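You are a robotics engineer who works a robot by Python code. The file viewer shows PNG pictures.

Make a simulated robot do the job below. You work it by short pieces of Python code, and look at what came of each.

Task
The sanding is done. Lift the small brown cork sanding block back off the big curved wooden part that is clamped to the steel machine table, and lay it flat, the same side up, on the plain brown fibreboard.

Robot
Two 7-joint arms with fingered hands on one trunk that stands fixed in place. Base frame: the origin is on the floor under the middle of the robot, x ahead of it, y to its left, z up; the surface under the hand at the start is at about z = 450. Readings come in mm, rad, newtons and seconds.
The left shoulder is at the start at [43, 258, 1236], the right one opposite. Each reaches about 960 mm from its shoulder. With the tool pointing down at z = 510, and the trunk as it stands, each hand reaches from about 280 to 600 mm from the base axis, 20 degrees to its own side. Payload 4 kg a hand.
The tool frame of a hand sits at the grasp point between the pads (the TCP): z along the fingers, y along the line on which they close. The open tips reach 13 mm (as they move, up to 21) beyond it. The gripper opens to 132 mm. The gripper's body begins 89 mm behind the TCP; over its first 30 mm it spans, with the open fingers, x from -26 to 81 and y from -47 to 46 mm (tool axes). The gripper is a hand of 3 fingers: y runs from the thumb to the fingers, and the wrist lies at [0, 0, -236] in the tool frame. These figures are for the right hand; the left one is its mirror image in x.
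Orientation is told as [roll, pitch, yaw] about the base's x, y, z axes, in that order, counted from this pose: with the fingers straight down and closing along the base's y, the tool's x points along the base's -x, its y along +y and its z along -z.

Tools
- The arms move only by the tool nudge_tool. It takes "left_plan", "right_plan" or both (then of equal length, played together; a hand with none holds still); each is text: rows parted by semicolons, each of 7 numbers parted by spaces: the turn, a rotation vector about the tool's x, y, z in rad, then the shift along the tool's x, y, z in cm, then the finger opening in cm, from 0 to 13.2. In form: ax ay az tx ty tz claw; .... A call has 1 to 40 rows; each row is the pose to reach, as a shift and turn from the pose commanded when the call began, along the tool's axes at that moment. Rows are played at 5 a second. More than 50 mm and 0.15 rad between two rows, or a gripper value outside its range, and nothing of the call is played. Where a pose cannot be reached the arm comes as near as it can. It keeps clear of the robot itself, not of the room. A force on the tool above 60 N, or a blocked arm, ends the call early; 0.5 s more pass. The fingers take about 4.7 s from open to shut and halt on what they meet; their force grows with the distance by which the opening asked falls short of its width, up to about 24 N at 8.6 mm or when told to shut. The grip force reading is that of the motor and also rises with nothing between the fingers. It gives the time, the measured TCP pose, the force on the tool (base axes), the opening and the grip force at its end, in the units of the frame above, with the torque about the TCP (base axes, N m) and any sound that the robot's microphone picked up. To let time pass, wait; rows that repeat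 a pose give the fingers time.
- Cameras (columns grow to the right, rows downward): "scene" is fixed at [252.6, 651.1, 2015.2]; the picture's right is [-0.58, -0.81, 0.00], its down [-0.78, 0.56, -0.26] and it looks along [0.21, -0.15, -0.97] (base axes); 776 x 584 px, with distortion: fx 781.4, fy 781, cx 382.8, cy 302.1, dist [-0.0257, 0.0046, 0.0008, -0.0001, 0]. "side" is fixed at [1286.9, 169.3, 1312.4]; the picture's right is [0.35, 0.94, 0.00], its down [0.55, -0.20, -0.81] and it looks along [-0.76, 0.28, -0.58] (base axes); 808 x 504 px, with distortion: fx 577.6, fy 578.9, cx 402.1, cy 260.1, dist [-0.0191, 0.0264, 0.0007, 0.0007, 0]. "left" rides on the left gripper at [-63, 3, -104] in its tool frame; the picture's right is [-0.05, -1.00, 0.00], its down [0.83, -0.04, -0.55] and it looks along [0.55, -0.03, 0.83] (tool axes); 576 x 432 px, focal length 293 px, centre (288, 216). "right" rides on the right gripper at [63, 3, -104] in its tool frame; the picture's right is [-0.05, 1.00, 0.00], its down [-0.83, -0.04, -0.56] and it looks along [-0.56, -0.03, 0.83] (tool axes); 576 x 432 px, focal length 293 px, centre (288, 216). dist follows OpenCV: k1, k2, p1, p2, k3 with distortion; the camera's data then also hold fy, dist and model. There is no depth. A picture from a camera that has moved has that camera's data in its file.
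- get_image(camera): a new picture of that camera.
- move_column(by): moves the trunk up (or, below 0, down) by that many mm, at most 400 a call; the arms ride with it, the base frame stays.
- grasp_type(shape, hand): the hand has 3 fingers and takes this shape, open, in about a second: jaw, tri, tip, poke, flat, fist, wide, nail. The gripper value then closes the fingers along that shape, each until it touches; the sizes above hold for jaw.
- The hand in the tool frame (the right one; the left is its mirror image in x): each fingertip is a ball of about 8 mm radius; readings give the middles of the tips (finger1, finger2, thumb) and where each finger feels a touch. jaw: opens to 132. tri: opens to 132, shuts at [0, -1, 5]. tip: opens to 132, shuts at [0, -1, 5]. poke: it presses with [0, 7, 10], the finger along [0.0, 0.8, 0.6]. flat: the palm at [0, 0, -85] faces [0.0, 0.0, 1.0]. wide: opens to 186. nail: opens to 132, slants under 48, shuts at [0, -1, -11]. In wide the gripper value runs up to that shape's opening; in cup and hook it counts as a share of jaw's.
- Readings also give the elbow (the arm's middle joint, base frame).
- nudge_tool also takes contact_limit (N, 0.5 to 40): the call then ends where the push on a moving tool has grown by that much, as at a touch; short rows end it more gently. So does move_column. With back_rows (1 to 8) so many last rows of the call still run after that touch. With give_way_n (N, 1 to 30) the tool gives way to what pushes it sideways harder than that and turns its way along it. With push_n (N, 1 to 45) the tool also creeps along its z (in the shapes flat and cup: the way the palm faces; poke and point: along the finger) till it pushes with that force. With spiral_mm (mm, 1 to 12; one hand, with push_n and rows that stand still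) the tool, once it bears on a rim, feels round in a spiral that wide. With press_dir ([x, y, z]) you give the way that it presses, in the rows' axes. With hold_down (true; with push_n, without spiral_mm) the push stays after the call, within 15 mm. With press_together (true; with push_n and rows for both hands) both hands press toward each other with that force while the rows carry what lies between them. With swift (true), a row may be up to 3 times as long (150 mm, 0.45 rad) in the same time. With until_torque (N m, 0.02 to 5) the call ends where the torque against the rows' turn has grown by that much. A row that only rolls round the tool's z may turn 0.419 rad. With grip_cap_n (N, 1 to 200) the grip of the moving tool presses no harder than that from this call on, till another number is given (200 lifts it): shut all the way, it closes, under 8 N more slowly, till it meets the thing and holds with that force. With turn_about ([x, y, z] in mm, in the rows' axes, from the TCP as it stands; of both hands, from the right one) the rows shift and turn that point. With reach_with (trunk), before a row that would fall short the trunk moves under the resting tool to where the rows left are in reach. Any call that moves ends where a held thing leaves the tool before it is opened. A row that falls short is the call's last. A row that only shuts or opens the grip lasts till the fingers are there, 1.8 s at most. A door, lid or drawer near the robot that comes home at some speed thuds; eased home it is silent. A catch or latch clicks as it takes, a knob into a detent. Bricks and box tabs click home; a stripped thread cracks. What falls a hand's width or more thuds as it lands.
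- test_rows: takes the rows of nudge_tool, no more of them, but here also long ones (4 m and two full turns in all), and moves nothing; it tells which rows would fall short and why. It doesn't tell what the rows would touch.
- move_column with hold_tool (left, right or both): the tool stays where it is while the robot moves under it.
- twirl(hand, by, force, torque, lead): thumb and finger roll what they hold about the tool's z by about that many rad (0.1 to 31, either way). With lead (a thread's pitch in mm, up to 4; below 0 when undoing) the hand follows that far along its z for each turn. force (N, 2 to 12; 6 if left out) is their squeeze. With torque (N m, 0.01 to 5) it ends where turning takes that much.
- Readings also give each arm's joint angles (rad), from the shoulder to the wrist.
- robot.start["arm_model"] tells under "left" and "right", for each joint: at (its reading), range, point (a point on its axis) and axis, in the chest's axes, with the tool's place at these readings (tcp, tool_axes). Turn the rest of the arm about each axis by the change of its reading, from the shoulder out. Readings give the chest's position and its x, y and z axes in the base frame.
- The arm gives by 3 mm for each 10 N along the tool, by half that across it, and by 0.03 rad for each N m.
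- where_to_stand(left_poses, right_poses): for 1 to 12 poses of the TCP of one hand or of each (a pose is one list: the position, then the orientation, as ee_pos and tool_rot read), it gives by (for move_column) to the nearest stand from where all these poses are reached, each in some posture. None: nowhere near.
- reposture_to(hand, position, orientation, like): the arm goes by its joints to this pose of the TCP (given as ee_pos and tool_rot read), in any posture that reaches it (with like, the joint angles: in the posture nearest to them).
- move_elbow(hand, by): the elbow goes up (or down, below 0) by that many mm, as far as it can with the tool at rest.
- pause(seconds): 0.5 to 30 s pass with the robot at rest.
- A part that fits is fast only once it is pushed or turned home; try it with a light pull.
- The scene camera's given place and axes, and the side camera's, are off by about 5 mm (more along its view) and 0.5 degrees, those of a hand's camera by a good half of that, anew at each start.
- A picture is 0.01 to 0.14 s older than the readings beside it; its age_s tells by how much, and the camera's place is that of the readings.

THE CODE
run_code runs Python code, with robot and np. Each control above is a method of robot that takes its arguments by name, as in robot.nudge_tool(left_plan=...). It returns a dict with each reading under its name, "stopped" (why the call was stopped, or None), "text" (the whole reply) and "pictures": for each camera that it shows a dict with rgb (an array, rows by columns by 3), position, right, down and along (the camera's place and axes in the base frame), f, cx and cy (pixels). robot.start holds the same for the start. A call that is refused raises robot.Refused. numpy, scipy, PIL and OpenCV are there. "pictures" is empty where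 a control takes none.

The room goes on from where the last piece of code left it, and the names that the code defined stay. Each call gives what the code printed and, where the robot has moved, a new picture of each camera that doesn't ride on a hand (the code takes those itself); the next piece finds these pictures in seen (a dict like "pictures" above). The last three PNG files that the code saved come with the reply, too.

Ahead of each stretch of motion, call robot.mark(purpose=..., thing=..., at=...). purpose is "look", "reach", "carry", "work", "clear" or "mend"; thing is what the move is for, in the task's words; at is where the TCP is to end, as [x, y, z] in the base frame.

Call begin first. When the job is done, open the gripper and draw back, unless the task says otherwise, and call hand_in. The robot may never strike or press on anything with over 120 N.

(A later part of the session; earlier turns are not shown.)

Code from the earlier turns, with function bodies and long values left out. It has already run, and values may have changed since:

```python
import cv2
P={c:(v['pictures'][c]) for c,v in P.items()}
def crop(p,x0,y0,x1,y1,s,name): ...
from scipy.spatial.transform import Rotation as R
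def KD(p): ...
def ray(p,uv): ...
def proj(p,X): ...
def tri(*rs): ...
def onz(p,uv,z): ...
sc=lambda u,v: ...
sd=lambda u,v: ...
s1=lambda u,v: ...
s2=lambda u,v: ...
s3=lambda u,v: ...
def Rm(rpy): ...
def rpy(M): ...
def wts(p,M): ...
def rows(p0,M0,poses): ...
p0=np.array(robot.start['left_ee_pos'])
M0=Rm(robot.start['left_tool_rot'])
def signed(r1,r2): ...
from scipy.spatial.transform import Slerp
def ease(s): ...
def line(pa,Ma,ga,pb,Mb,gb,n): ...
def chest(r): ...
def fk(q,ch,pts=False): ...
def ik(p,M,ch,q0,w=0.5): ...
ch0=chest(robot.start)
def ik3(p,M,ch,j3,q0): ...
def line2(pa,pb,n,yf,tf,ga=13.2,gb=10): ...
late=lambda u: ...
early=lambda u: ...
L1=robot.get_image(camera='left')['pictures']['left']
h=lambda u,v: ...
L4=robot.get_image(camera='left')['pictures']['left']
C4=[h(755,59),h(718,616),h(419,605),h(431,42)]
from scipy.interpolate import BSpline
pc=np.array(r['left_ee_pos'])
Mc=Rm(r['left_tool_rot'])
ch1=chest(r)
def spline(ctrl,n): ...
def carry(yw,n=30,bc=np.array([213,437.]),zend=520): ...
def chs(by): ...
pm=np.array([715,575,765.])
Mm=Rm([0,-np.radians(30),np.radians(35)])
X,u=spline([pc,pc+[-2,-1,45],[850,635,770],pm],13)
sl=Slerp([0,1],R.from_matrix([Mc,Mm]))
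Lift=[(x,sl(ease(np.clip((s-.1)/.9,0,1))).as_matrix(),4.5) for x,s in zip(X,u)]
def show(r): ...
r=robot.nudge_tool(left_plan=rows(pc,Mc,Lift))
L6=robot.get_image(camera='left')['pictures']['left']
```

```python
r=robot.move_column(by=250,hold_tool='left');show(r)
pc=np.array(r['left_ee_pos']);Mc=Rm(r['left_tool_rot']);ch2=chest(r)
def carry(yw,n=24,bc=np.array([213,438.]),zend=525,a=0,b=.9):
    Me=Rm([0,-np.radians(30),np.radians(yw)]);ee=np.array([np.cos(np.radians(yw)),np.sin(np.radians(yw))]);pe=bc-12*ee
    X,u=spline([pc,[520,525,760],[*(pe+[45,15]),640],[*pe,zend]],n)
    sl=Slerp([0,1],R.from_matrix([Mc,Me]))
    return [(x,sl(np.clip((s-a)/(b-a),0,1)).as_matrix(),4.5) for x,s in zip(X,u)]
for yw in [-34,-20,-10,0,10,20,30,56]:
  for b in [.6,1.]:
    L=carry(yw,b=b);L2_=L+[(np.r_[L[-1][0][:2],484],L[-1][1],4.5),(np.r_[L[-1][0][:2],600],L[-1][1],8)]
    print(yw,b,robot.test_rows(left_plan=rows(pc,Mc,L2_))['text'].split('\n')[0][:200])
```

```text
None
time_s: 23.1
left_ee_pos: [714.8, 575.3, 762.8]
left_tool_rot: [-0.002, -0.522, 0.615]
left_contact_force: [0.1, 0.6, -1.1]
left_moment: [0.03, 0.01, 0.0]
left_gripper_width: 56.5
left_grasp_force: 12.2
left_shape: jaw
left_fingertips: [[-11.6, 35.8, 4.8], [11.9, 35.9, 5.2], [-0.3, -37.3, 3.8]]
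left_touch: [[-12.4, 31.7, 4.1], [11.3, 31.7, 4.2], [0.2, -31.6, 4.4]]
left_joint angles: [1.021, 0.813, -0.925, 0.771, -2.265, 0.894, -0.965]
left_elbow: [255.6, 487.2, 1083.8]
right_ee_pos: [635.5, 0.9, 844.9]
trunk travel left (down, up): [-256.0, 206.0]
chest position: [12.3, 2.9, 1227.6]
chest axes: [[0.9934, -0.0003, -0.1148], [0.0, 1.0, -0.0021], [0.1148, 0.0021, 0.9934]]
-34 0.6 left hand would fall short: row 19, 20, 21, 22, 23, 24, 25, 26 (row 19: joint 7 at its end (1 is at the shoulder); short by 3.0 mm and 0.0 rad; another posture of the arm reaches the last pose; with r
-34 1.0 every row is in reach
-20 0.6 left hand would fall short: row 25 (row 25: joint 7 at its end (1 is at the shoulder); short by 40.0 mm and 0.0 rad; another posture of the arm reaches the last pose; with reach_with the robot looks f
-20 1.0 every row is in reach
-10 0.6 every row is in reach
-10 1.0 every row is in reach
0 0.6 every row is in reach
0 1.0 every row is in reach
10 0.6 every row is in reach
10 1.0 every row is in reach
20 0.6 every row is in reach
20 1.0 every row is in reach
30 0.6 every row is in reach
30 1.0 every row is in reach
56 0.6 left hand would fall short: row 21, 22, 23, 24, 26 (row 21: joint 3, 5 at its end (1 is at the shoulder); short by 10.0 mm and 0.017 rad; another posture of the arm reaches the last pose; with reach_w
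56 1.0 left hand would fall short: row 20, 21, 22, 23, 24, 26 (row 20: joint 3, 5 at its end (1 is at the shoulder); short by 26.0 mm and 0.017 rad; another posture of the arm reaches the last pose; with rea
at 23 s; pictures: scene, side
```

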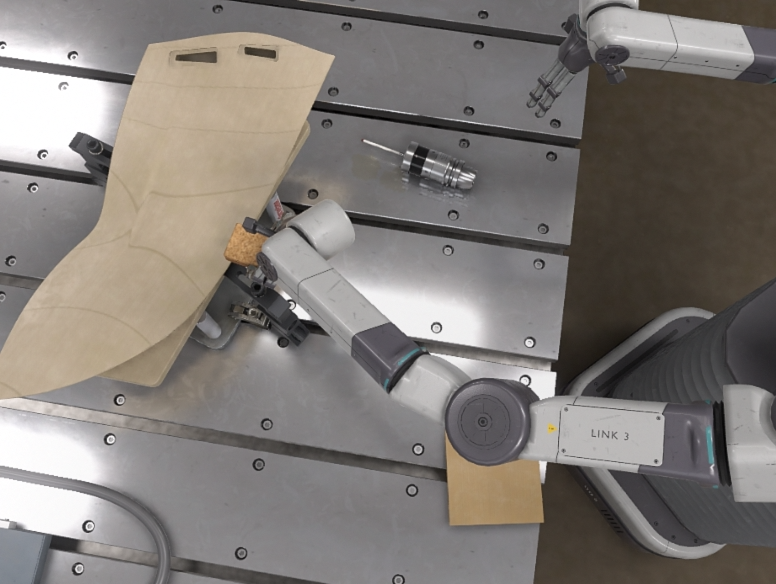

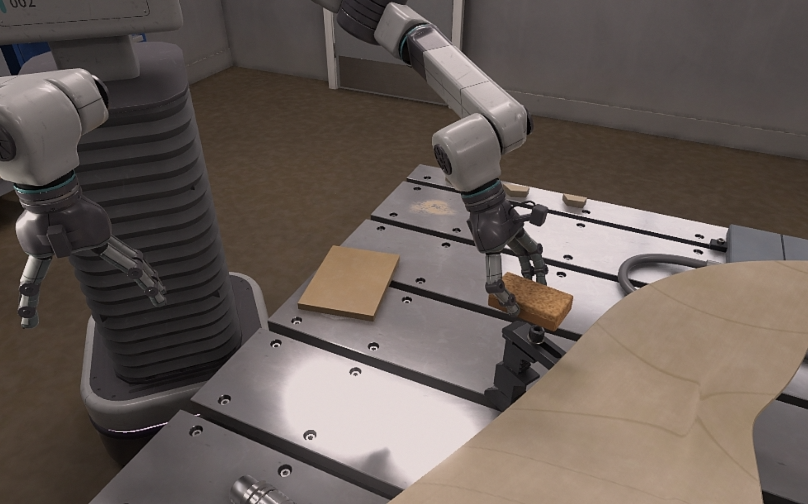

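```python
for yw in [-10,0,10,20,30]:
  for b in [.6,1.]:
    q=np.array(r['left_joint angles']);Q=[q]
    L=carry(yw,n=40,b=b,zend=486)
    for p,M,_ in L:
        q,er=ik(p,M,ch2,q,w=3);Q.append(q)
    Q=np.array(Q);print(yw,b,Q[-1],np.abs(np.diff(Q,axis=0)).sum(0).round(1),np.abs(np.diff(Q,axis=0)).max().round(2))
C6=[h(751,58),h(708,627),h(405,612),h(421,39)]
for Lx,Cx in [(L4,C4),(L6,C6)]:
    K,D=KD(Lx);ok,rv,tv=cv2.solvePnP(np.array([[55,-30,0],[-55,-30,0],[-55,30,0],[55,30,0.]]),np.array(Cx),K,D)
    Mx=np.array([Lx['right'],Lx['down'],Lx['along']]).T;print(Lx['position']+Mx@tv[:,0],R.from_matrix(Mx@R.from_rotvec(rv[:,0]).as_matrix()).as_euler('xyz'))
```

```text
-10 0.6 [-0.523  0.932 -0.384  1.427 -2.842  0.03  -1.038] [1.8 1.3 1.4 1.5 0.9 1.  1.2] 0.39
-10 1.0 [-0.523  0.932 -0.384  1.427 -2.842  0.03  -1.038] [2.  1.3 1.6 1.6 0.7 0.9 1.6] 0.68
0 0.6 [-0.617  0.784 -0.193  1.463 -2.842  0.121 -1.066] [1.9 1.5 1.4 1.5 0.8 0.8 1.4] 0.45
0 1.0 [-0.617  0.784 -0.193  1.463 -2.842  0.121 -1.066] [1.9 1.4 1.5 1.6 0.6 0.8 1.9] 0.79
10 0.6 [-0.665  0.601 -0.022  1.493 -2.842  0.208 -1.129] [1.9 1.6 1.5 1.6 0.7 0.7 1.8] 0.79
10 1.0 [-0.665  0.601 -0.022  1.493 -2.842  0.208 -1.129] [1.9 1.5 1.6 1.6 0.6 0.7 2.1] 0.8
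20 0.6 [-0.674  0.377  0.148  1.517 -2.842  0.288 -1.239] [1.9 1.8 1.6 1.6 0.6 0.7 2.2] 0.8
20 1.0 [-0.674  0.377  0.148  1.517 -2.842  0.288 -1.239] [1.8 1.7 1.7 1.6 0.6 0.7 2.4] 0.96
30 0.6 [-0.636  0.107  0.34   1.533 -2.842  0.353 -1.412] [1.8 2.  1.9 1.6 0.6 0.7 2.7] 1.12
30 1.0 [-0.618  0.034  0.401  1.515 -2.742  0.347 -1.601] [1.8 2.1 2.  1.6 0.7 0.7 2.9] 1.13
[902.068 661.938 715.044] [-0.055 -0.015  0.793]
[723.741 583.922 772.424] [-0.026 -0.02   0.607]
at 23 s; pictures: none, as the robot has not moved
```

```python
for a,b in [((502,329),h(424,466)),((515,321),h(363,432))]: print(tri(ray(P['side'],a),ray(L1,b)))
print('foot',onz(P['scene'],(308,330),520),onz(P['scene'],(297,346),520))
def carry2(yw,n=24,bc=np.array([213,438.]),zend=525,a=0,b=.9):
    Me=Rm([0,-np.radians(30),np.radians(yw)]);ee=np.array([np.cos(np.radians(yw)),np.sin(np.radians(yw))]);pe=bc-12*ee
    X,u=spline([pc,[590,535,752],[450,500,640],[*(pe+[30,10]),600],[*pe,zend]],n)
    sl=Slerp([0,1],R.from_matrix([Mc,Me]))
    return [(x,sl(np.clip((s-a)/(b-a),0,1)).as_matrix(),4.5) for x,s in zip(X,u)]
for yw in [-34,-25,-15,-5,5,20]:
  for b in [.8,1.]:
    q=np.array(r['left_joint angles']);Q=[q]
    L=carry2(yw,n=40,b=b,zend=486)
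    for p,M,_ in L:
        q,er=ik(p,M,ch2,q,w=3);Q.append(q)
    L=carry2(yw,b=b);L2_=L+[(np.r_[L[-1][0][:2],z],L[-1][1],4.5) for z in [515,505,495,484,500,540,580,600]]
    Q=np.array(Q);print(yw,b,Q[-1],np.abs(np.diff(Q,axis=0)).sum(0).round(1),np.abs(np.diff(Q,axis=0)).max(0).round(2),robot.test_rows(left_plan=rows(pc,Mc,L2_))['text'].split('\n')[0][:120])
print(np.array([l[0] for l in L]).round())
```

```text
(array([650.827, 588.881, 630.349]), [0.4, 0.4])
(array([639.239, 622.45 , 628.437]), [1.6, 1.6])
foot [620.397 566.906 520.   ] [606.488 602.455 520.   ]
-34 0.8 [-0.616  0.671 -0.068  1.327 -1.571  0.394 -2.982] [1.9 1.4 1.9 1.1 1.7 1.5 2. ] [0.46 0.23 0.44 0.06 0.29 0.2  0.36] left hand would fall short: row 19, 20, 21, 22, 23, 24, 25, 26, 27, 28, 29, 30, 31, 32 (row 19: joint 7 at its end (1 is
-34 1.0 [-0.051  1.148 -1.043  1.325 -2.842 -0.186 -1.057] [1.7 1.  1.2 1.4 0.8 1.1 0.9] [0.21 0.04 0.19 0.06 0.14 0.05 0.1 ] every row is in reach
-25 0.8 [-0.207  1.109 -0.866  1.323 -2.603 -0.155 -1.237] [1.4 1.  0.8 1.3 0.7 1.1 0.5] [0.13 0.04 0.09 0.06 0.08 0.06 0.06] every row is in reach
-25 1.0 [-0.273  1.092 -0.756  1.365 -2.842 -0.106 -1.039] [1.9 1.  1.3 1.5 0.7 1.  1.2] [0.31 0.04 0.29 0.06 0.13 0.05 0.09] every row is in reach
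-15 0.8 [-0.456  0.994 -0.494  1.407 -2.842 -0.016 -1.033] [1.8 1.1 1.1 1.4 0.7 0.9 1.1] [0.29 0.05 0.28 0.06 0.13 0.05 0.09] every row is in reach
-15 1.0 [-0.456  0.994 -0.494  1.407 -2.842 -0.016 -1.033] [1.9 1.1 1.4 1.5 0.7 0.9 1.4] [0.38 0.06 0.38 0.07 0.11 0.04 0.11] every row is in reach
-5 0.8 [-0.576  0.863 -0.284  1.445 -2.842  0.076 -1.048] [1.9 1.2 1.2 1.4 0.7 0.8 1.4] [0.38 0.06 0.37 0.07 0.11 0.04 0.11] every row is in reach
-5 1.0 [-0.576  0.863 -0.284  1.445 -2.842  0.076 -1.048] [1.9 1.2 1.4 1.5 0.6 0.8 1.6] [0.49 0.09 0.49 0.07 0.1  0.04 0.13] every row is in reach
5 0.8 [-0.646  0.698 -0.106  1.478 -2.842  0.165 -1.092] [1.9 1.3 1.4 1.5 0.6 0.7 1.7] [0.54 0.1  0.55 0.07 0.1  0.03 0.14] every row is in reach
5 1.0 [-0.646  0.698 -0.106  1.478 -2.842  0.165 -1.092] [1.9 1.3 1.5 1.5 0.6 0.8 1.9] [0.59 0.13 0.62 0.07 0.08 0.04 0.18] every row is in reach
20 0.8 [-0.674  0.377  0.148  1.517 -2.842  0.288 -1.239] [1.9 1.6 1.5 1.5 0.6 0.7 2.2] [0.63 0.21 0.71 0.07 0.07 0.04 0.28] every row is in reach
20 1.0 [-0.674  0.377  0.148  1.517 -2.842  0.288 -1.239] [1.8 1.5 1.6 1.5 0.6 0.7 2.2] [0.68 0.26 0.79 0.07 0.07 0.04 0.35] every row is in reach
[[712. 574. 763.]
 [704. 572. 762.]
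 [691. 568. 760.]
 [673. 562. 757.]
 [652. 555. 753.]
 [628. 548. 746.]
 [601. 540. 738.]
 [572. 532. 726.]
 [542. 524. 713.]
 [511. 515. 697.]
 [480. 507. 681.]
 [447. 499. 665.]
 [414. 490. 651.]
 [380. 482. 639.]
 [348. 474. 627.]
 [317. 466. 615.]
 [289. 458. 603.]
 [263. 451. 590.]
 [242. 446. 576.]
 [225. 441. 561.]
 [214. 438. 547.]
 [207. 435. 535.]
 [203. 434. 528.]
 [202. 434. 525.]]
at 23 s; pictures: scene, side
```

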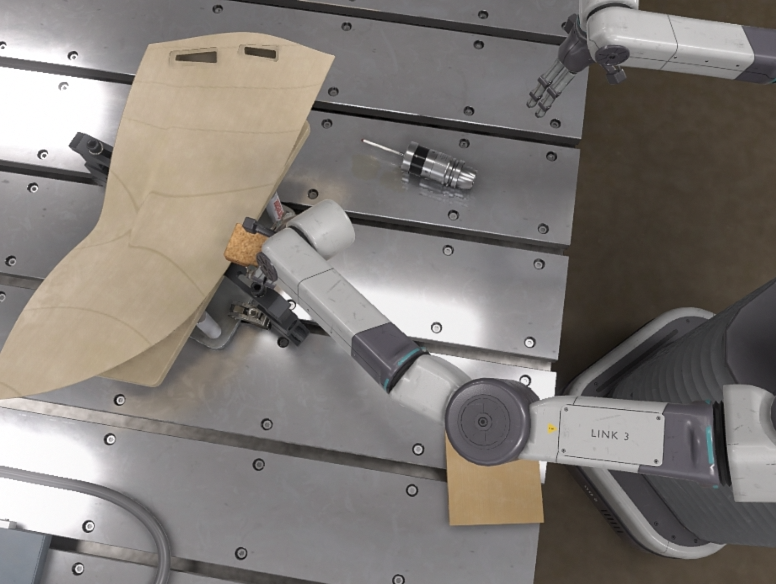

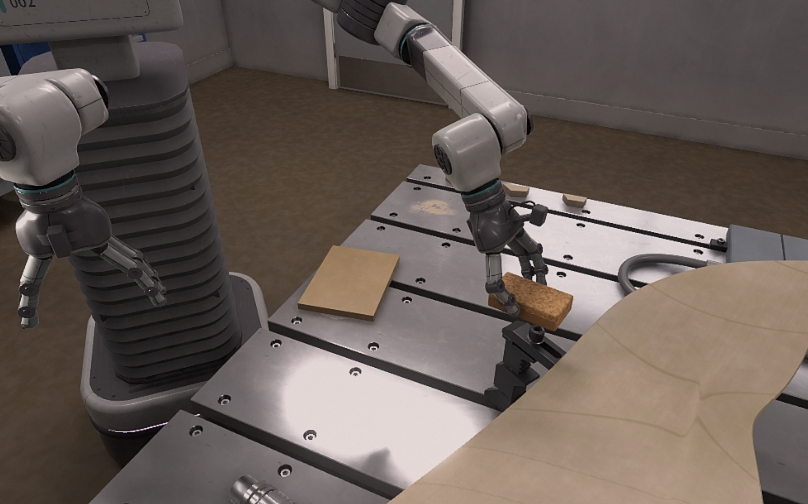

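```python
L=carry2(-25,n=26,b=.8,zend=506,bc=np.array([214,440.]))
tr=robot.test_rows(left_plan=rows(pc,Mc,L+[(np.r_[L[-1][0][:2],z],L[-1][1],4.5) for z in [498,490,482,500,540,580,600]]))['text'];print(tr)
if tr.startswith('every'):
    robot.mark(purpose='carry',thing='cork sanding block',at=[*map(float,L[-1][0][:2]),487])
    r=robot.nudge_tool(left_plan=rows(pc,Mc,L));show(r)
    L7=robot.get_image(camera='left')['pictures']['left'];crop(L7,0,0,576,432,2,'a.png')
    S7=robot.get_image(camera='side')['pictures']['side'];crop(S7,285,215,415,335,8,'b.png')
```

```text
every row is in reach
left fingertips at the last pose, as now bent (base frame): [[232.0, 471.0, 603.0], [213.0, 480.0, 591.0], [191.0, 409.0, 597.0]]
stopped in row 12 (left hand): the held thing left the tool; the commanded pose is now the measured one
time_s: 25.8
left_ee_pos: [481.9, 511.0, 682.9]
left_tool_rot: [-0.003, -0.528, 0.052]
left_contact_force: [-0.9, 0.8, -0.2]
left_moment: [-0.01, 0.04, 0.02]
left_gripper_width: 43.3
left_grasp_force: 0.0
left_shape: jaw
left_fingertips: [[-11.9, 30.7, 4.4], [11.7, 29.9, 4.8], [0.0, -31.2, 4.3]]
left_joint angles: [0.489, 1.374, -1.065, 1.548, -2.107, 0.401, -1.065]
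left_elbow: [95.4, 583.4, 1143.1]
right_ee_pos: [635.9, 0.3, 846.7]
left joints allow a turn about the tool's z of: [1.92, -5.411]
trunk travel left (down, up): [-255.0, 206.0]
chest position: [10.8, 2.6, 1227.8]
chest axes: [[0.9936, -0.0004, -0.1132], [0.0001, 1.0, -0.0024], [0.1132, 0.0023, 0.9936]]
heard: thud
stopped in row 12 (left hand): the held thing left the tool; the commanded pose is now the measured one
at 26 s; pictures: scene, side, a.png, b.png
```

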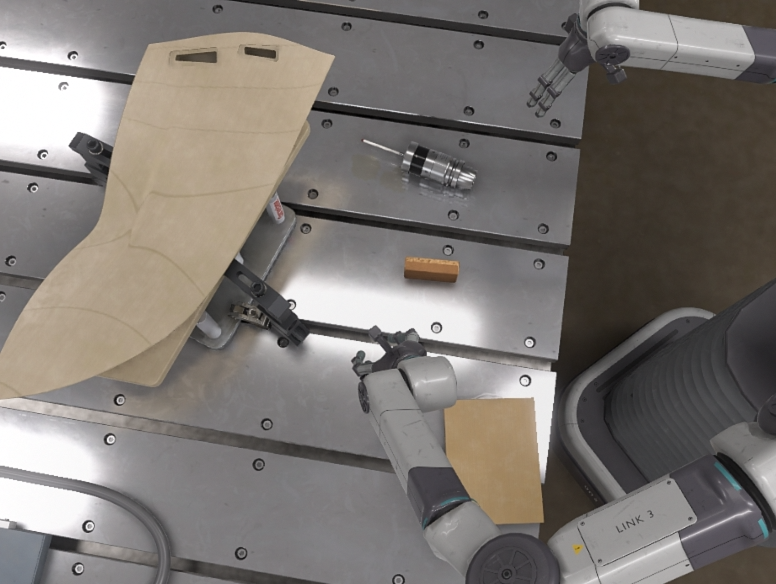

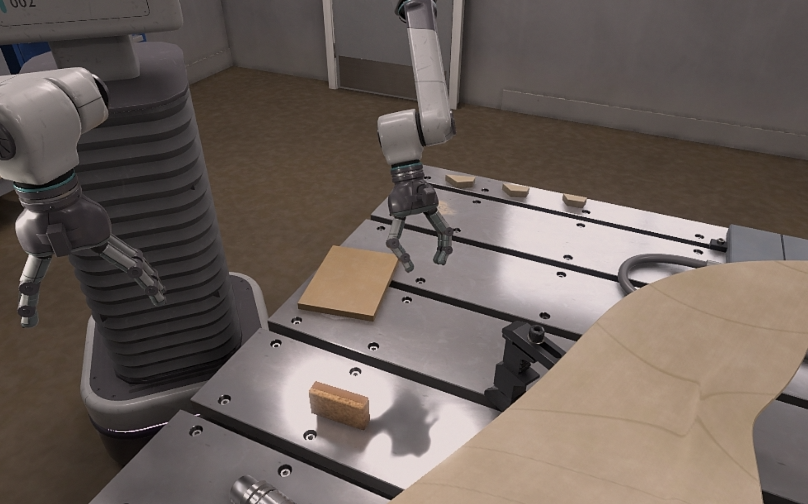

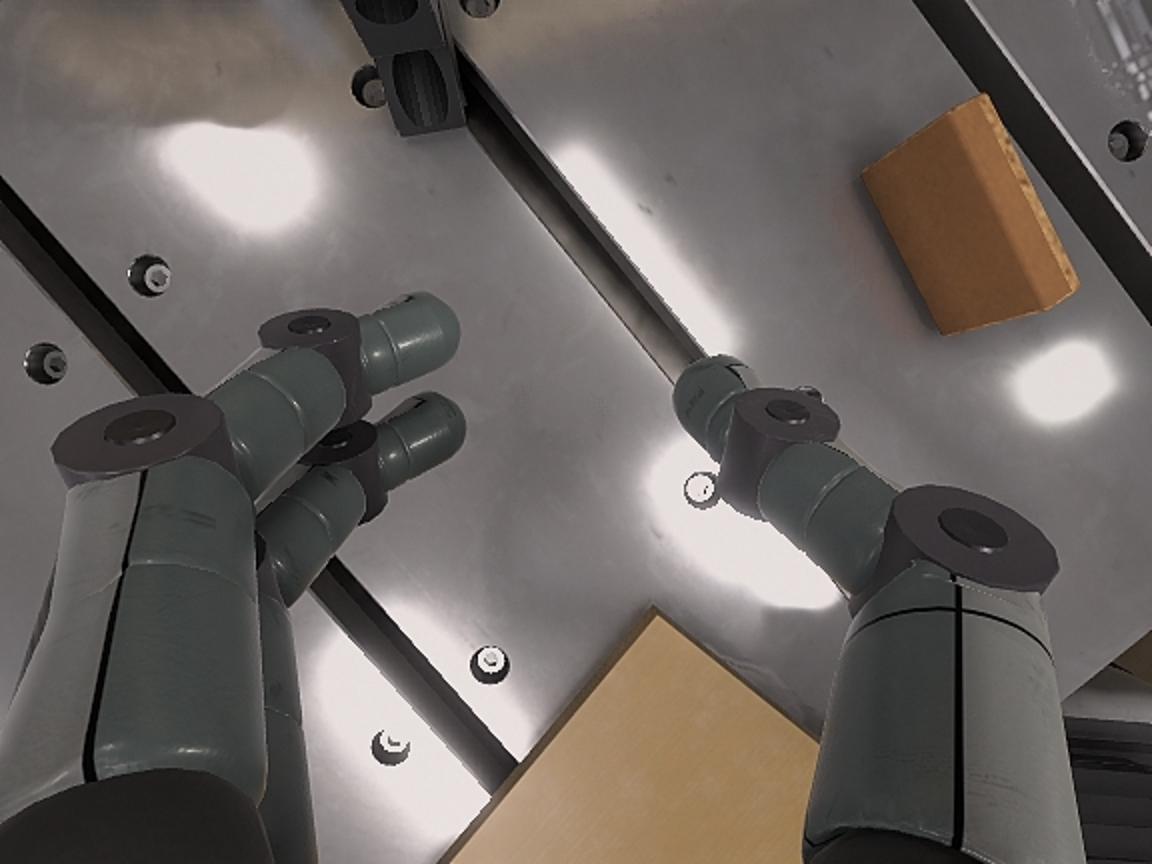

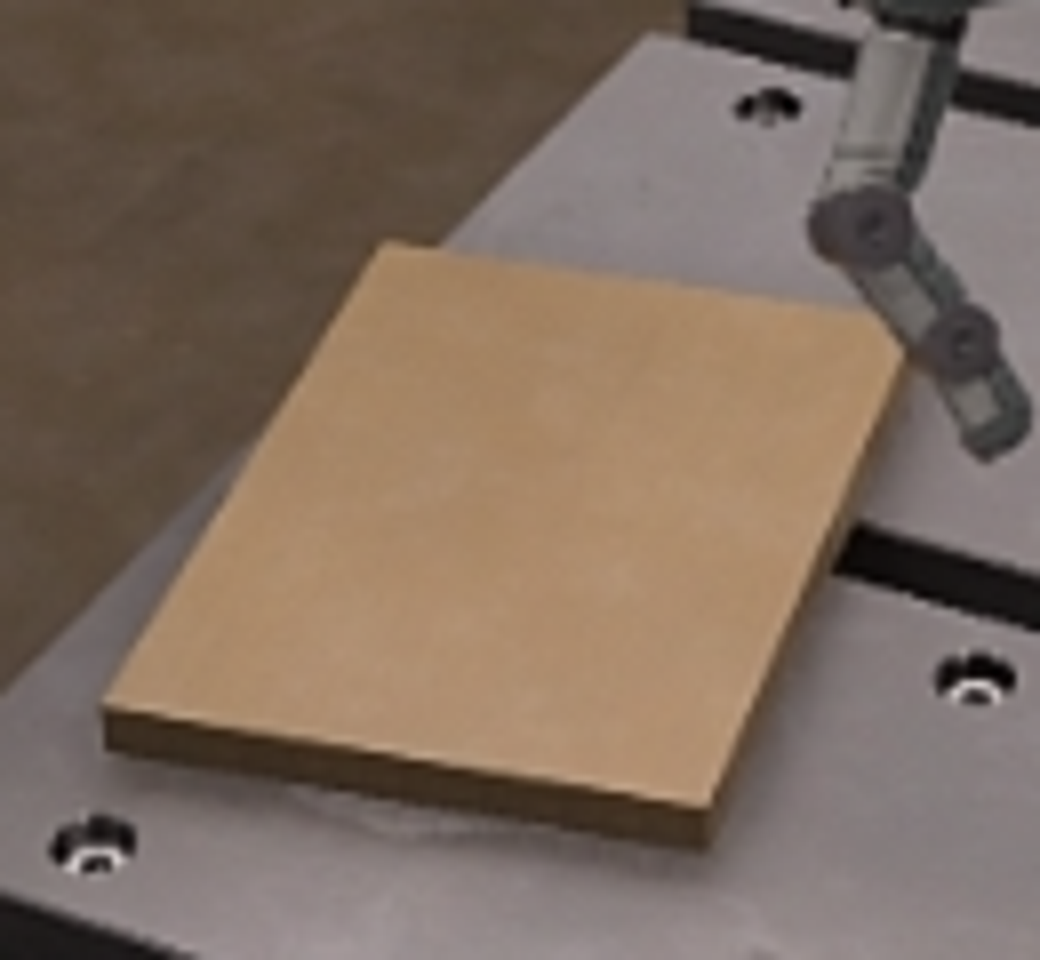

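```python
N={c:robot.get_image(camera=c)['pictures'][c] for c in ['scene','side','left','right']}
crop(N['scene'],392,240,472,300,12,'a.png');crop(N['side'],298,370,382,440,12,'b.png');crop(N['left'],420,35,555,180,7,'c.png')
d=np.abs(N['scene']['rgb'].astype(float)-P['scene']['rgb']).mean(2);print(d[130:200,355:485].mean(),d[130:200,355:485].max(),d[60:110,355:485].mean())
```

```text
2.920439560439561 25.333333333333332 3.9565128205128204
at 26 s; pictures: a.png, b.png, c.png
```

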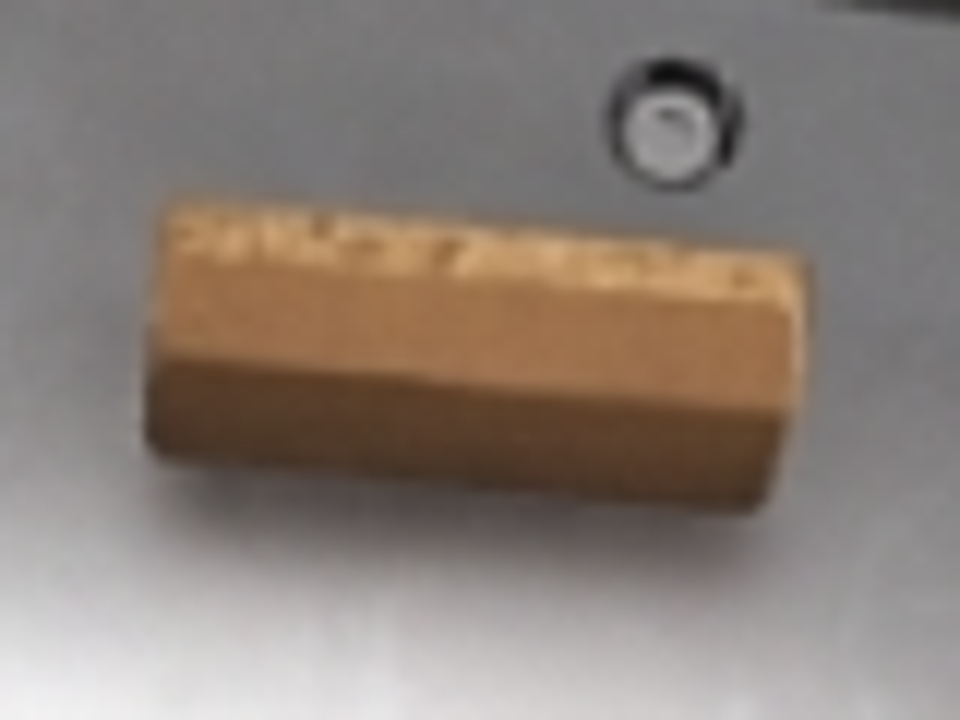

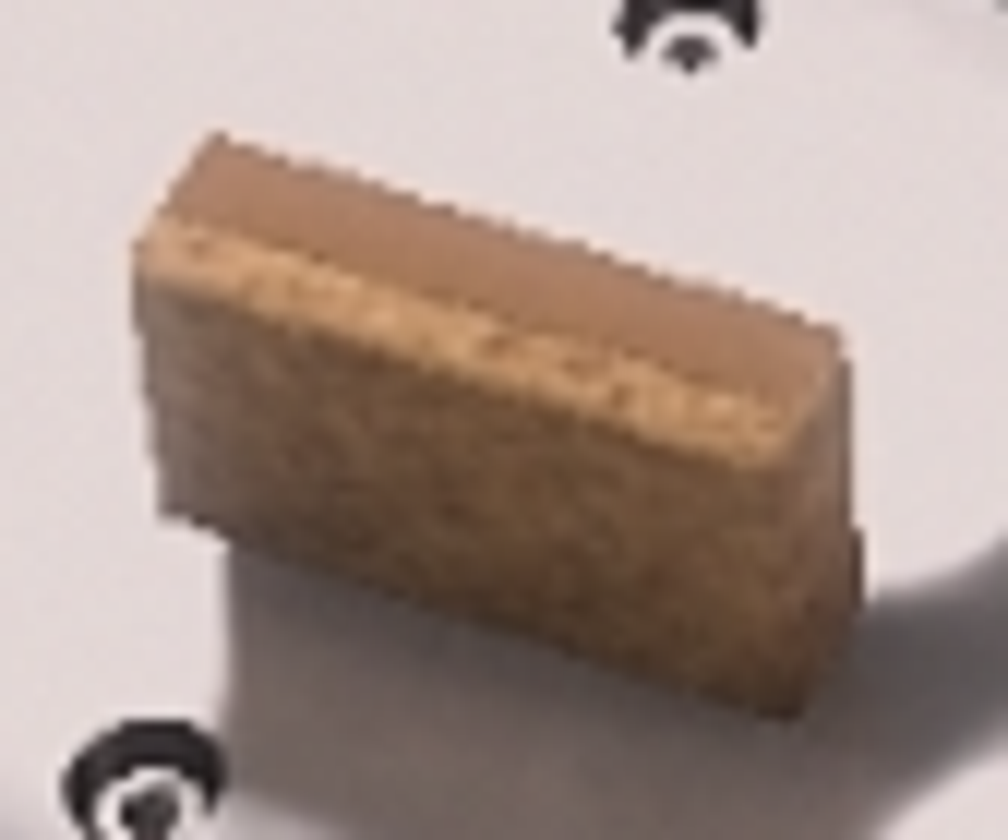

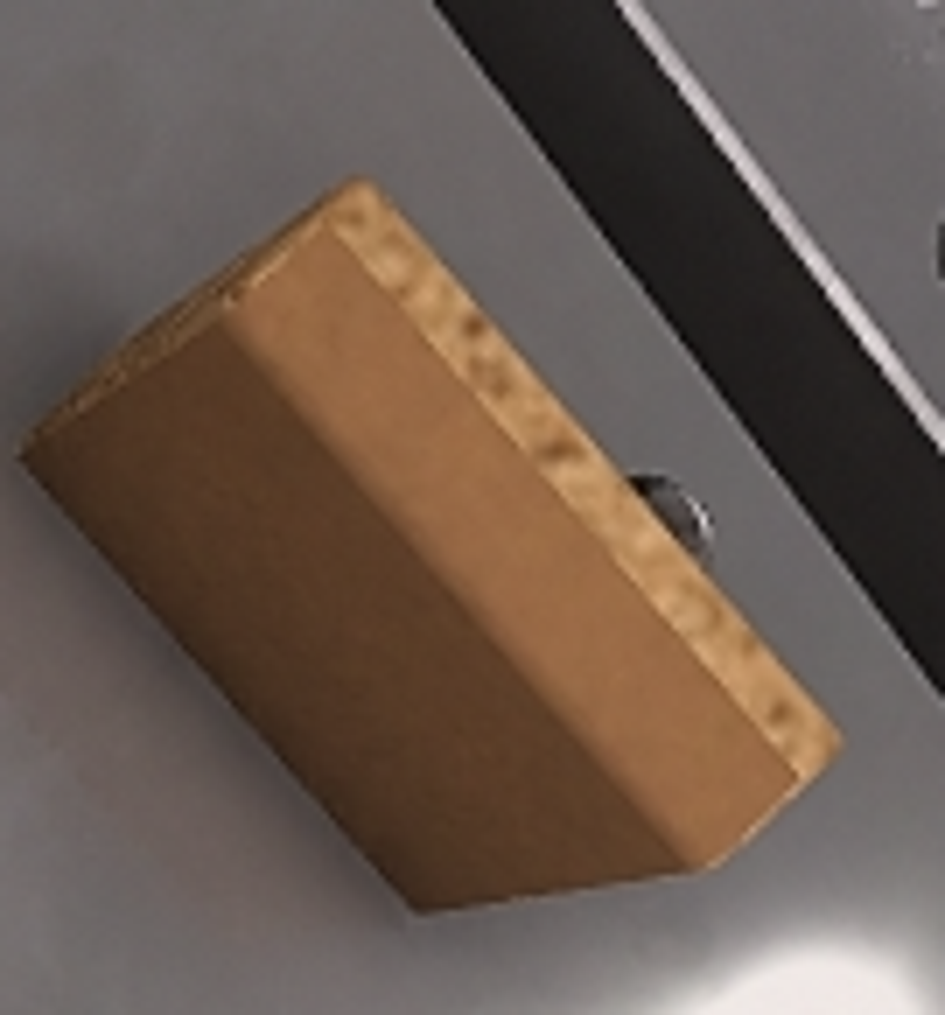

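```python
n1=lambda u,v:ray(N['scene'],(392+u/12-.5,240+v/12-.5));n2=lambda u,v:ray(N['side'],(298+u/12-.5,370+v/12-.5));n3=lambda u,v:ray(N['left'],(420+u/7-.5,35+v/7-.5))
U=[]
for a,b,c_ in [((163,200),(772,470),(366,170)),((812,255),(130,258),(846,742)),((798,415),(215,130),(703,874)),((150,355),(850,335),(215,315))]:
    X,er=tri(n2(*b),n3(*c_));U.append(X);print(X,er,tri(n1(*a),n2(*b))[0])
U=np.array(U);print(U.mean(0),[np.linalg.norm(U[i]-U[(i+1)%4]).round(1) for i in range(4)]);d=U[0]+U[3]-U[1]-U[2];print(np.degrees(np.arctan2(d[1],d[0])))
for uv,k in [((15,455),3),((415,917),2)]:
    o,dd=n3(*uv);s=((U[k]-o)[:2]@dd[:2])/(dd[:2]@dd[:2]);print('bottom',o+s*dd)
print('probe',[onz(P['scene'],q,480).round() for q in [(475,180),(470,190),(440,183),(403,168),(365,140)]])
print('table edge',[onz(P['scene'],q,450).round() for q in [(580,150),(568,260),(556,375),(537,560)]])
```

```text
[636.169 335.855 509.641] [1.8, 1.8] [635.765 327.314 514.507]
[564.521 255.843 510.361] [0.9, 0.9] [563.949 246.797 515.481]
[543.727 273.874 510.146] [1.0, 1.0] [542.992 265.152 514.804]
[614.705 354.33  508.401] [1.6, 1.6] [615.184 345.42  514.139]
[589.78  304.976 509.637] [np.float64(107.4), np.float64(27.5), np.float64(107.3), np.float64(28.3)]
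48.36875876531687
bottom [615.538 355.026 447.916]
bottom [544.75  274.138 447.386]
probe [array([693.,  92., 480.]), array([681., 114., 480.]), array([731., 156., 480.]), array([805., 199., 480.]), array([906., 227., 480.])]
table edge [array([ 623., -151.,  450.]), array([442.,  33., 450.]), array([266., 208., 450.]), array([  9., 463., 450.])]
at 26 s; pictures: none, as the robot has not moved
```

```python
pc=np.array(r['left_ee_pos']);Mc=Rm(r['left_tool_rot'])
ya=np.radians(48.4);sv=np.array([-np.sin(ya),np.cos(ya),0]);c0=np.array([589.8,305,0]);Mv=Rm([0,0,ya])
for dn in [50,80,110]:
    ch=chs(250-dn);q=np.array(r['left_joint angles'])
    p_a=pc-[0,0,dn]
    seq=[(p_a,Mc),(c0+[0,0,545],Mv),(c0+[0,0,490],Mv),(c0+43*sv+[0,0,466],Mv),(c0+43*sv+[0,0,520],Mv),(np.array([214,440,510]),Rm([0,0,np.radians(56)])),(np.array([214,440,484]),Rm([0,0,np.radians(56)]))]
    q,_=ik(p_a,Mc,ch,q,w=3);print(dn,q)
    for (a,A),(b,Bm) in zip(seq,seq[1:]):
        for p,M,_ in line(a,A,0,b,Bm,0,15): q,er=ik(p,M,ch,q,w=3)
        print('   ',b,q,round(er,1))
print(robot.test_rows(left_plan=rows(pc,Mc,[(c0+[0,0,545],Mv,4),(c0+[0,0,490],Mv,4),(c0+43*sv+[0,0,466],Mv,8)]))['text'])
```

```text
50 [ 0.506  1.448 -1.03   1.63  -2.141  0.375 -0.997]
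    [589.8 305.  545. ] [ 0.863  0.591 -0.951  0.951 -2.185  1.182 -0.479] 0.0
    [589.8 305.  490. ] [ 0.861  0.469 -0.945  0.704 -2.195  1.059 -0.584] 0.0
    [557.645 333.549 466.   ] [ 0.785  0.532 -0.938  0.745 -2.172  1.004 -0.609] 0.0
    [557.645 333.549 520.   ] [ 0.783  0.657 -0.942  0.993 -2.166  1.12  -0.499] 0.0
    [214 440 510] [ 0.137  1.372 -1.044  1.737 -2.228  0.587  0.044] 0.0
    [214 440 484] [ 0.142  1.301 -1.053  1.649 -2.233  0.572  0.008] 0.0
80 [ 0.515  1.496 -1.014  1.686 -2.185  0.362 -0.928]
    [589.8 305.  545. ] [ 0.885  0.687 -0.929  1.147 -2.18   1.262 -0.401] 0.0
    [589.8 305.  490. ] [ 0.869  0.593 -0.939  0.961 -2.202  1.152 -0.474] 0.0
    [557.645 333.549 466.   ] [ 0.792  0.657 -0.934  0.996 -2.18   1.089 -0.495] 0.0
    [557.645 333.549 520.   ] [ 0.803  0.758 -0.923  1.187 -2.161  1.192 -0.42 ] 0.0
    [214 440 510] [ 0.183  1.492 -1.068  1.873 -2.254  0.576  0.135] 0.0
    [214 440 484] [ 0.183  1.419 -1.074  1.793 -2.266  0.568  0.108] 0.0
110 [ 0.532  1.544 -1.005  1.741 -2.236  0.348 -0.851]
    [589.8 305.  545. ] [ 0.918  0.77  -0.908  1.31  -2.162  1.332 -0.338] 0.0
    [589.8 305.  490. ] [ 0.892  0.692 -0.927  1.158 -2.194  1.229 -0.393] 0.0
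    [557.645 333.549 466.   ] [ 0.813  0.761 -0.923  1.194 -2.173  1.158 -0.412] 0.0
    [557.645 333.549 520.   ] [ 0.832  0.847 -0.903  1.351 -2.143  1.255 -0.355] 0.0
    [214 440 510] [ 0.253  1.612 -1.11   2.001 -2.276  0.558  0.214] 0.0
    [214 440 484] [ 0.248  1.537 -1.115  1.926 -2.297  0.556  0.198] 0.0
left hand would fall short: row 2, 3 (row 2: joint 4 at its end (1 is at the shoulder); short by 32.0 mm and 0.0 rad; the last pose is in reach with the trunk moved by -100.0 mm; with reach_with the robot looks for a place from which the rows are in reach)
left fingertips at the last pose, as now bent (base frame): [[543.0, 362.0, 460.0], [528.0, 344.0, 460.0], [581.0, 313.0, 461.0]]
at 26 s; pictures: scene, side
```

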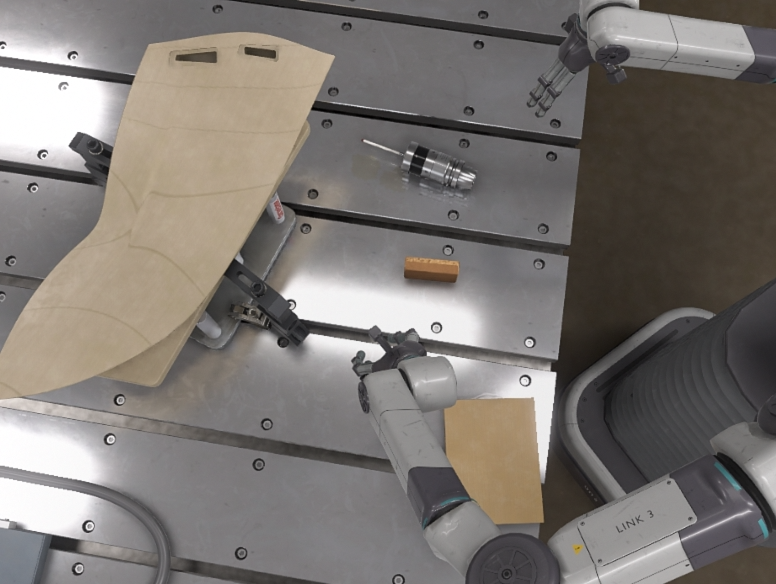

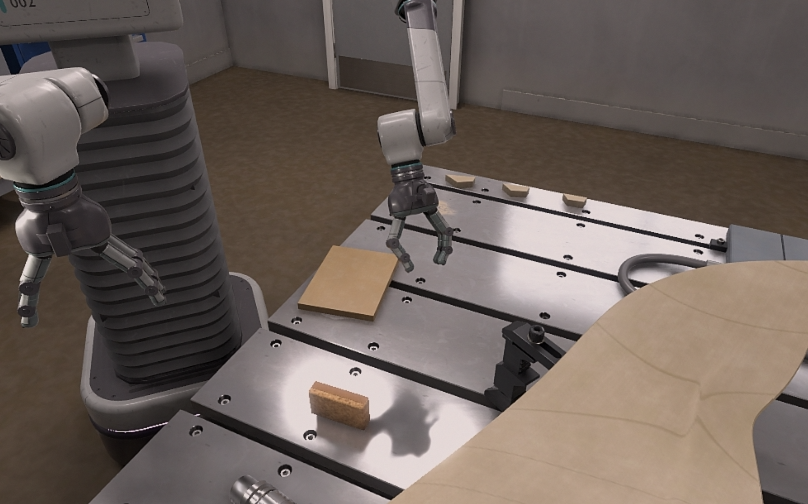

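```python
pa=c0+2*sv+[0,0,602]
plan=rows(pc,Mc,line(pc,Mc,4.4,pa,Mv,4.4,13));tr=robot.test_rows(left_plan=plan)['text'];print(tr)
if tr.startswith('every'):
    robot.mark(purpose='mend',thing='cork sanding block',at=(c0+[0,0,490]).tolist())
    r=robot.nudge_tool(left_plan=plan);show(r)
    L8=robot.get_image(camera='left')['pictures']['left'];crop(L8,0,0,576,432,2,'a.png')
    if not r['stopped']:
        r=robot.move_column(by=-60);show(r)
        G=robot.get_image(camera='left');L9=G['pictures']['left'];crop(L9,0,0,576,432,2,'b.png');print(G['text'][:300])
        S9=robot.get_image(camera='side')['pictures']['side'];crop(S9,280,320,400,440,8,'c.png')
```

```text
every row is in reach
left fingertips at the last pose, as now bent (base frame): [[574.0, 335.0, 596.0], [558.0, 317.0, 596.0], [612.0, 285.0, 597.0]]
None
time_s: 30.0
left_ee_pos: [587.3, 307.1, 601.5]
left_tool_rot: [0.003, -0.003, 0.841]
left_contact_force: [-0.5, 0.4, 0.1]
left_moment: [-0.04, 0.01, -0.01]
left_gripper_width: 44.1
left_grasp_force: 0.0
left_shape: jaw
left_fingertips: [[-11.9, 30.7, 4.4], [11.7, 29.9, 4.8], [0.0, -31.2, 4.3]]
left_joint angles: [0.834, 0.527, -0.97, 0.815, -2.171, 1.159, -0.536]
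left_elbow: [262.1, 407.3, 1006.1]
right_ee_pos: [636.2, 0.4, 846.7]
left joints allow a turn about the tool's z of: [2.443, -3.665]
trunk travel left (down, up): [-255.0, 206.0]
chest position: [13.1, 0.4, 1229.2]
chest axes: [[0.9934, -0.0002, -0.1145], [0.0, 1.0, -0.0013], [0.1145, 0.0013, 0.9934]]
None
time_s: 31.3
left_ee_pos: [589.1, 306.9, 542.8]
left_tool_rot: [0.005, -0.004, 0.843]
left_contact_force: [0.4, -0.4, -0.7]
left_moment: [0.04, -0.01, 0.0]
left_gripper_width: 44.1
left_grasp_force: 0.0
left_shape: jaw
left_fingertips: [[-11.9, 30.7, 4.4], [11.7, 29.9, 4.8], [0.0, -31.2, 4.3]]
left_joint angles: [0.958, 0.635, -1.185, 0.955, -2.032, 1.117, -0.424]
left_elbow: [281.1, 436.9, 955.3]
right_ee_pos: [636.1, 0.0, 788.8]
trunk travel left (down, up): [-195.0, 266.0]
chest position: [36.9, 1.1, 1164.8]
chest axes: [[0.9825, -0.0003, -0.186], [0.0, 1.0, -0.0014], [0.186, 0.0014, 0.9825]]
taken
at 31 s; pictures: scene, side, a.png, b.png, c.png
```

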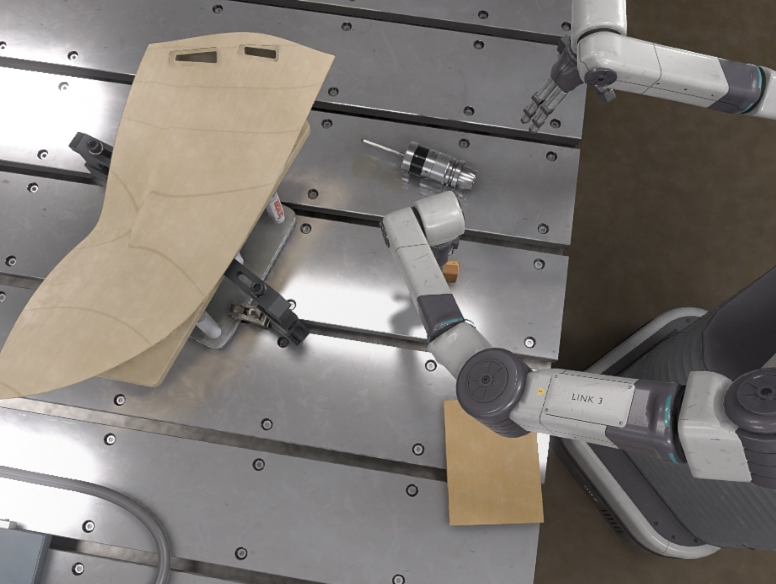

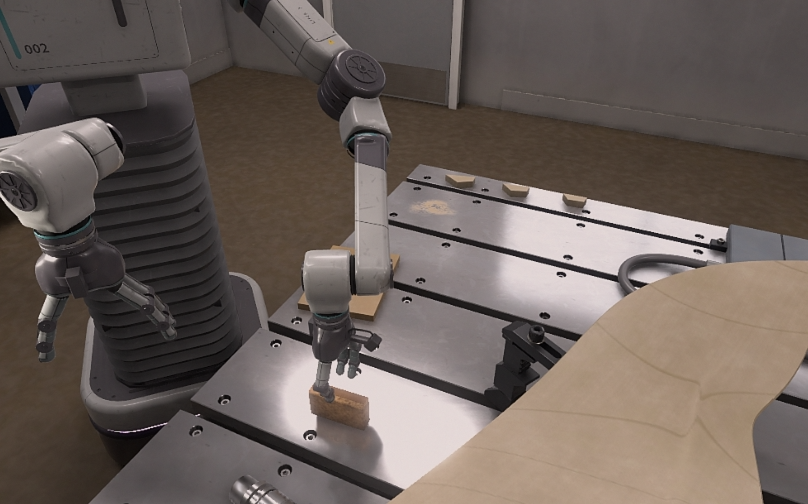

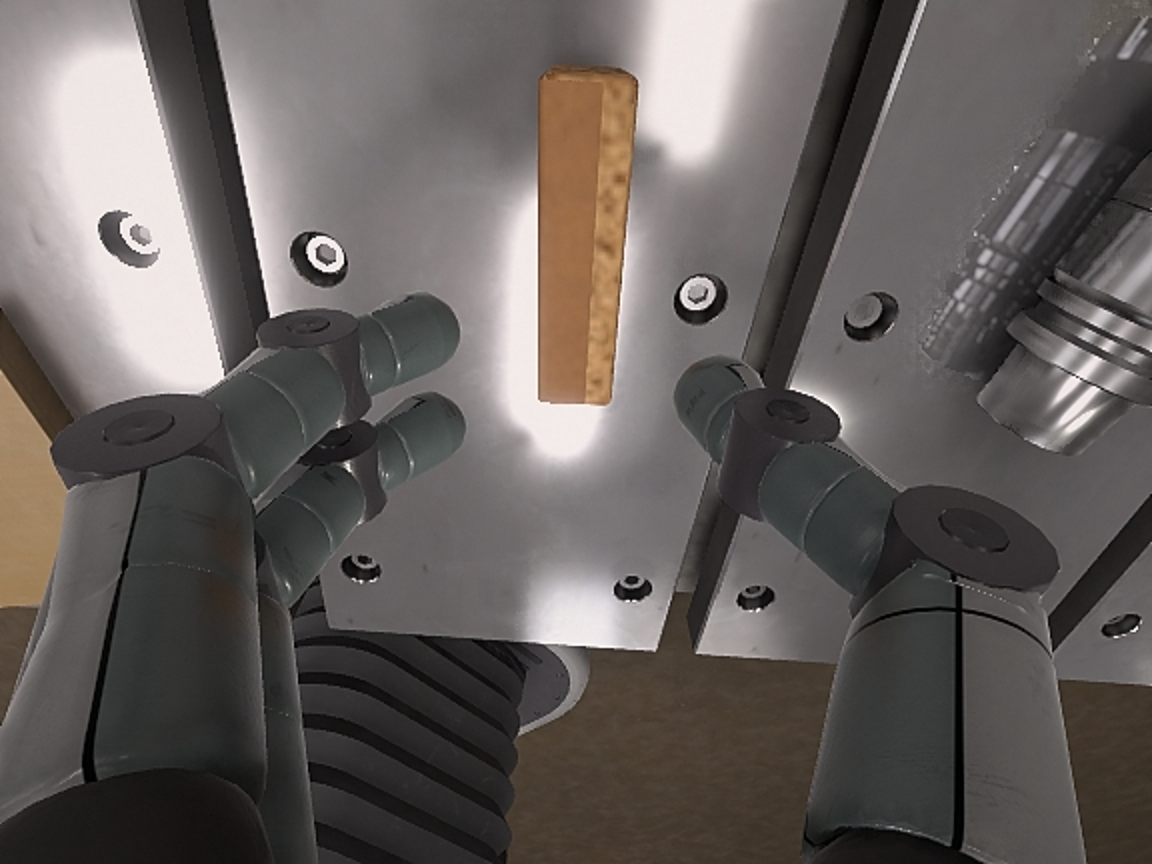

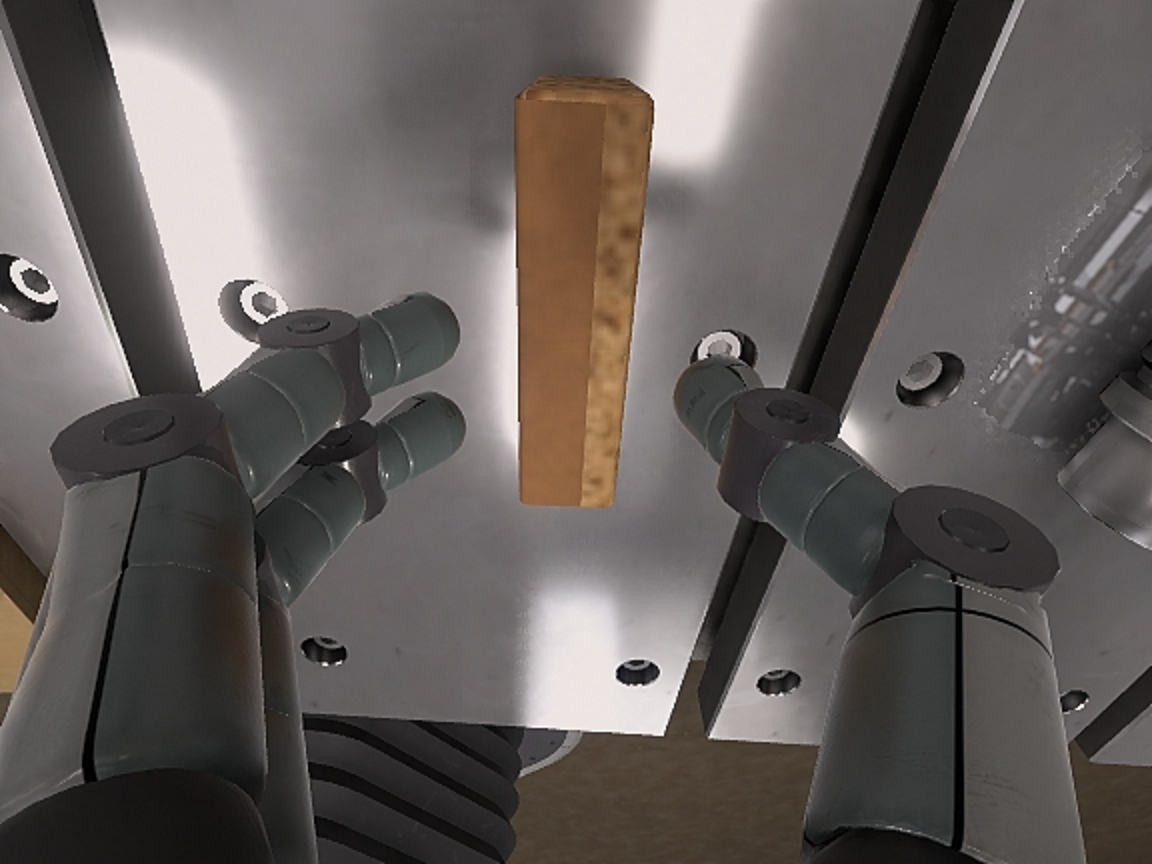

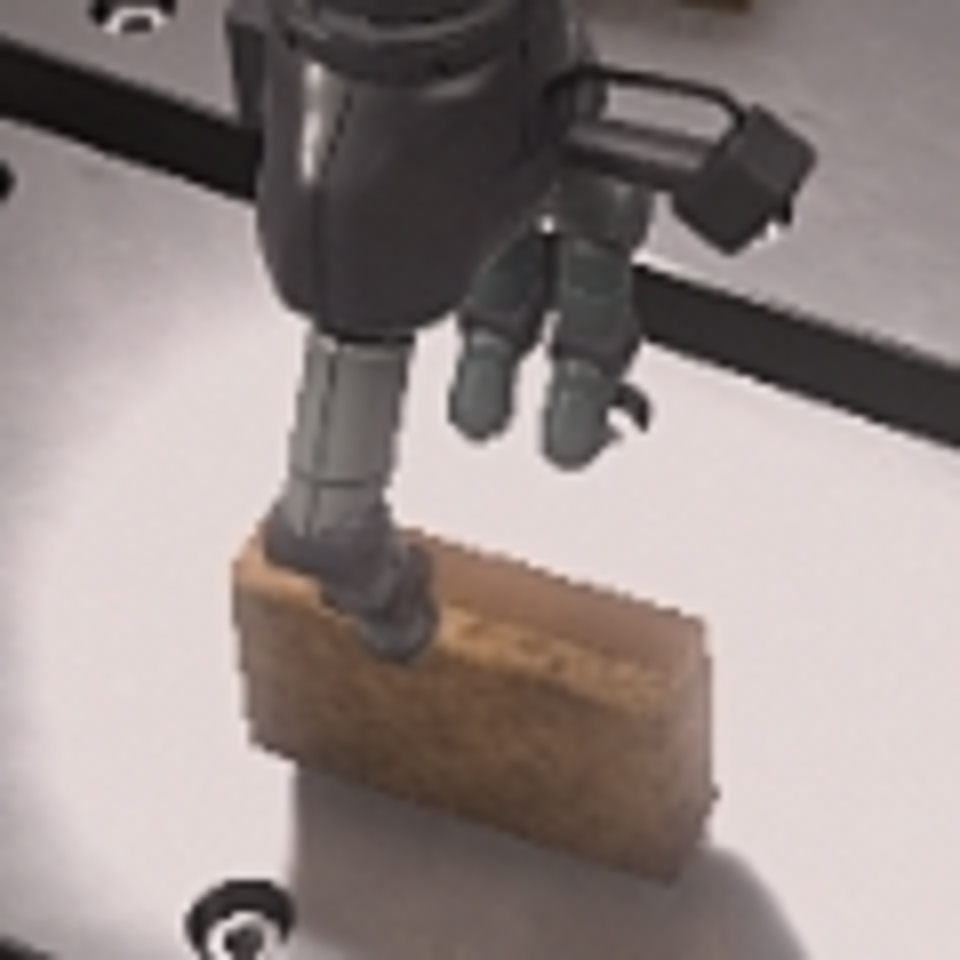

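```python
for Lx,Cx in [(L8,[h(639,78),h(611,407),h(538,403),h(539,76)]),(L9,[h(655,99),h(614,508),h(520,504),h(514,95)])]:
    Q=np.array([onz(Lx,c,510) for c in Cx]);d=Q[0]+Q[3]-Q[1]-Q[2];print(Q.mean(0),[np.linalg.norm(Q[i]-Q[(i+1)%4]).round(1) for i in range(4)],np.degrees(np.arctan2(d[1],d[0])))
print([tri(ray(L9,c),n3(*u))[0] for c,u in zip(Cx,[(366,170),(846,742),(703,874),(215,315)])])
pc=np.array(r['left_ee_pos']);Mc=Rm(r['left_tool_rot'])
print(Mc.T@(L9['position']-pc),M0.T@(P['left']['position']-p0))
c0=np.r_[Q.mean(0)[:2],0];ya=np.arctan2(d[1],d[0]);sv=np.array([-np.sin(ya),np.cos(ya),0]);Mv=Rm([0,0,ya]);ZT=449.5
def tf(st,sf,z): return (c0+sv*((st+sf)/2+.5)+[0,0,ZT+z+4.5],Mv,(sf-st-17)/10)   # thumb s, finger s, height of the tips' middles
Tip=[tf(-29,32,82),tf(-29,32,68),tf(-28,33,53),tf(-26,35,42),tf(-22,39,37),tf(-17,44,39),tf(-11,50,42),tf(-5,56,44),tf(0,61,45)]
Lay=[tf(-2,63,42),tf(-6,65,37),tf(-10,67,32),tf(-13,70,27),tf(-14,74,22),tf(-14,79,18),tf(-12,85,15),tf(-8,90,14),tf(-5.5,92.5,13)]
print(robot.test_rows(left_plan=rows(pc,Mc,Tip+Lay))['text'])
```

```text
[587.678 307.208 510.   ] [np.float64(109.5), np.float64(28.3), np.float64(108.3), np.float64(28.5)] 48.98152166492058
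[587.878 306.658 510.   ] [np.float64(109.6), np.float64(28.9), np.float64(108.8), np.float64(28.8)] 48.8874190428574
[array([634.96 , 339.132, 512.718]), array([564.275, 258.434, 512.782]), array([543.493, 277.339, 513.446]), array([613.351, 357.405, 512.061])]
[ -62.759    3.162 -104.735] [ -60.796    2.4   -104.261]
every row is in reach
left fingertips at the last pose, as now bent (base frame): [[539.0, 363.0, 460.0], [524.0, 345.0, 460.0], [578.0, 314.0, 461.0]]
at 31 s; pictures: scene, side
```

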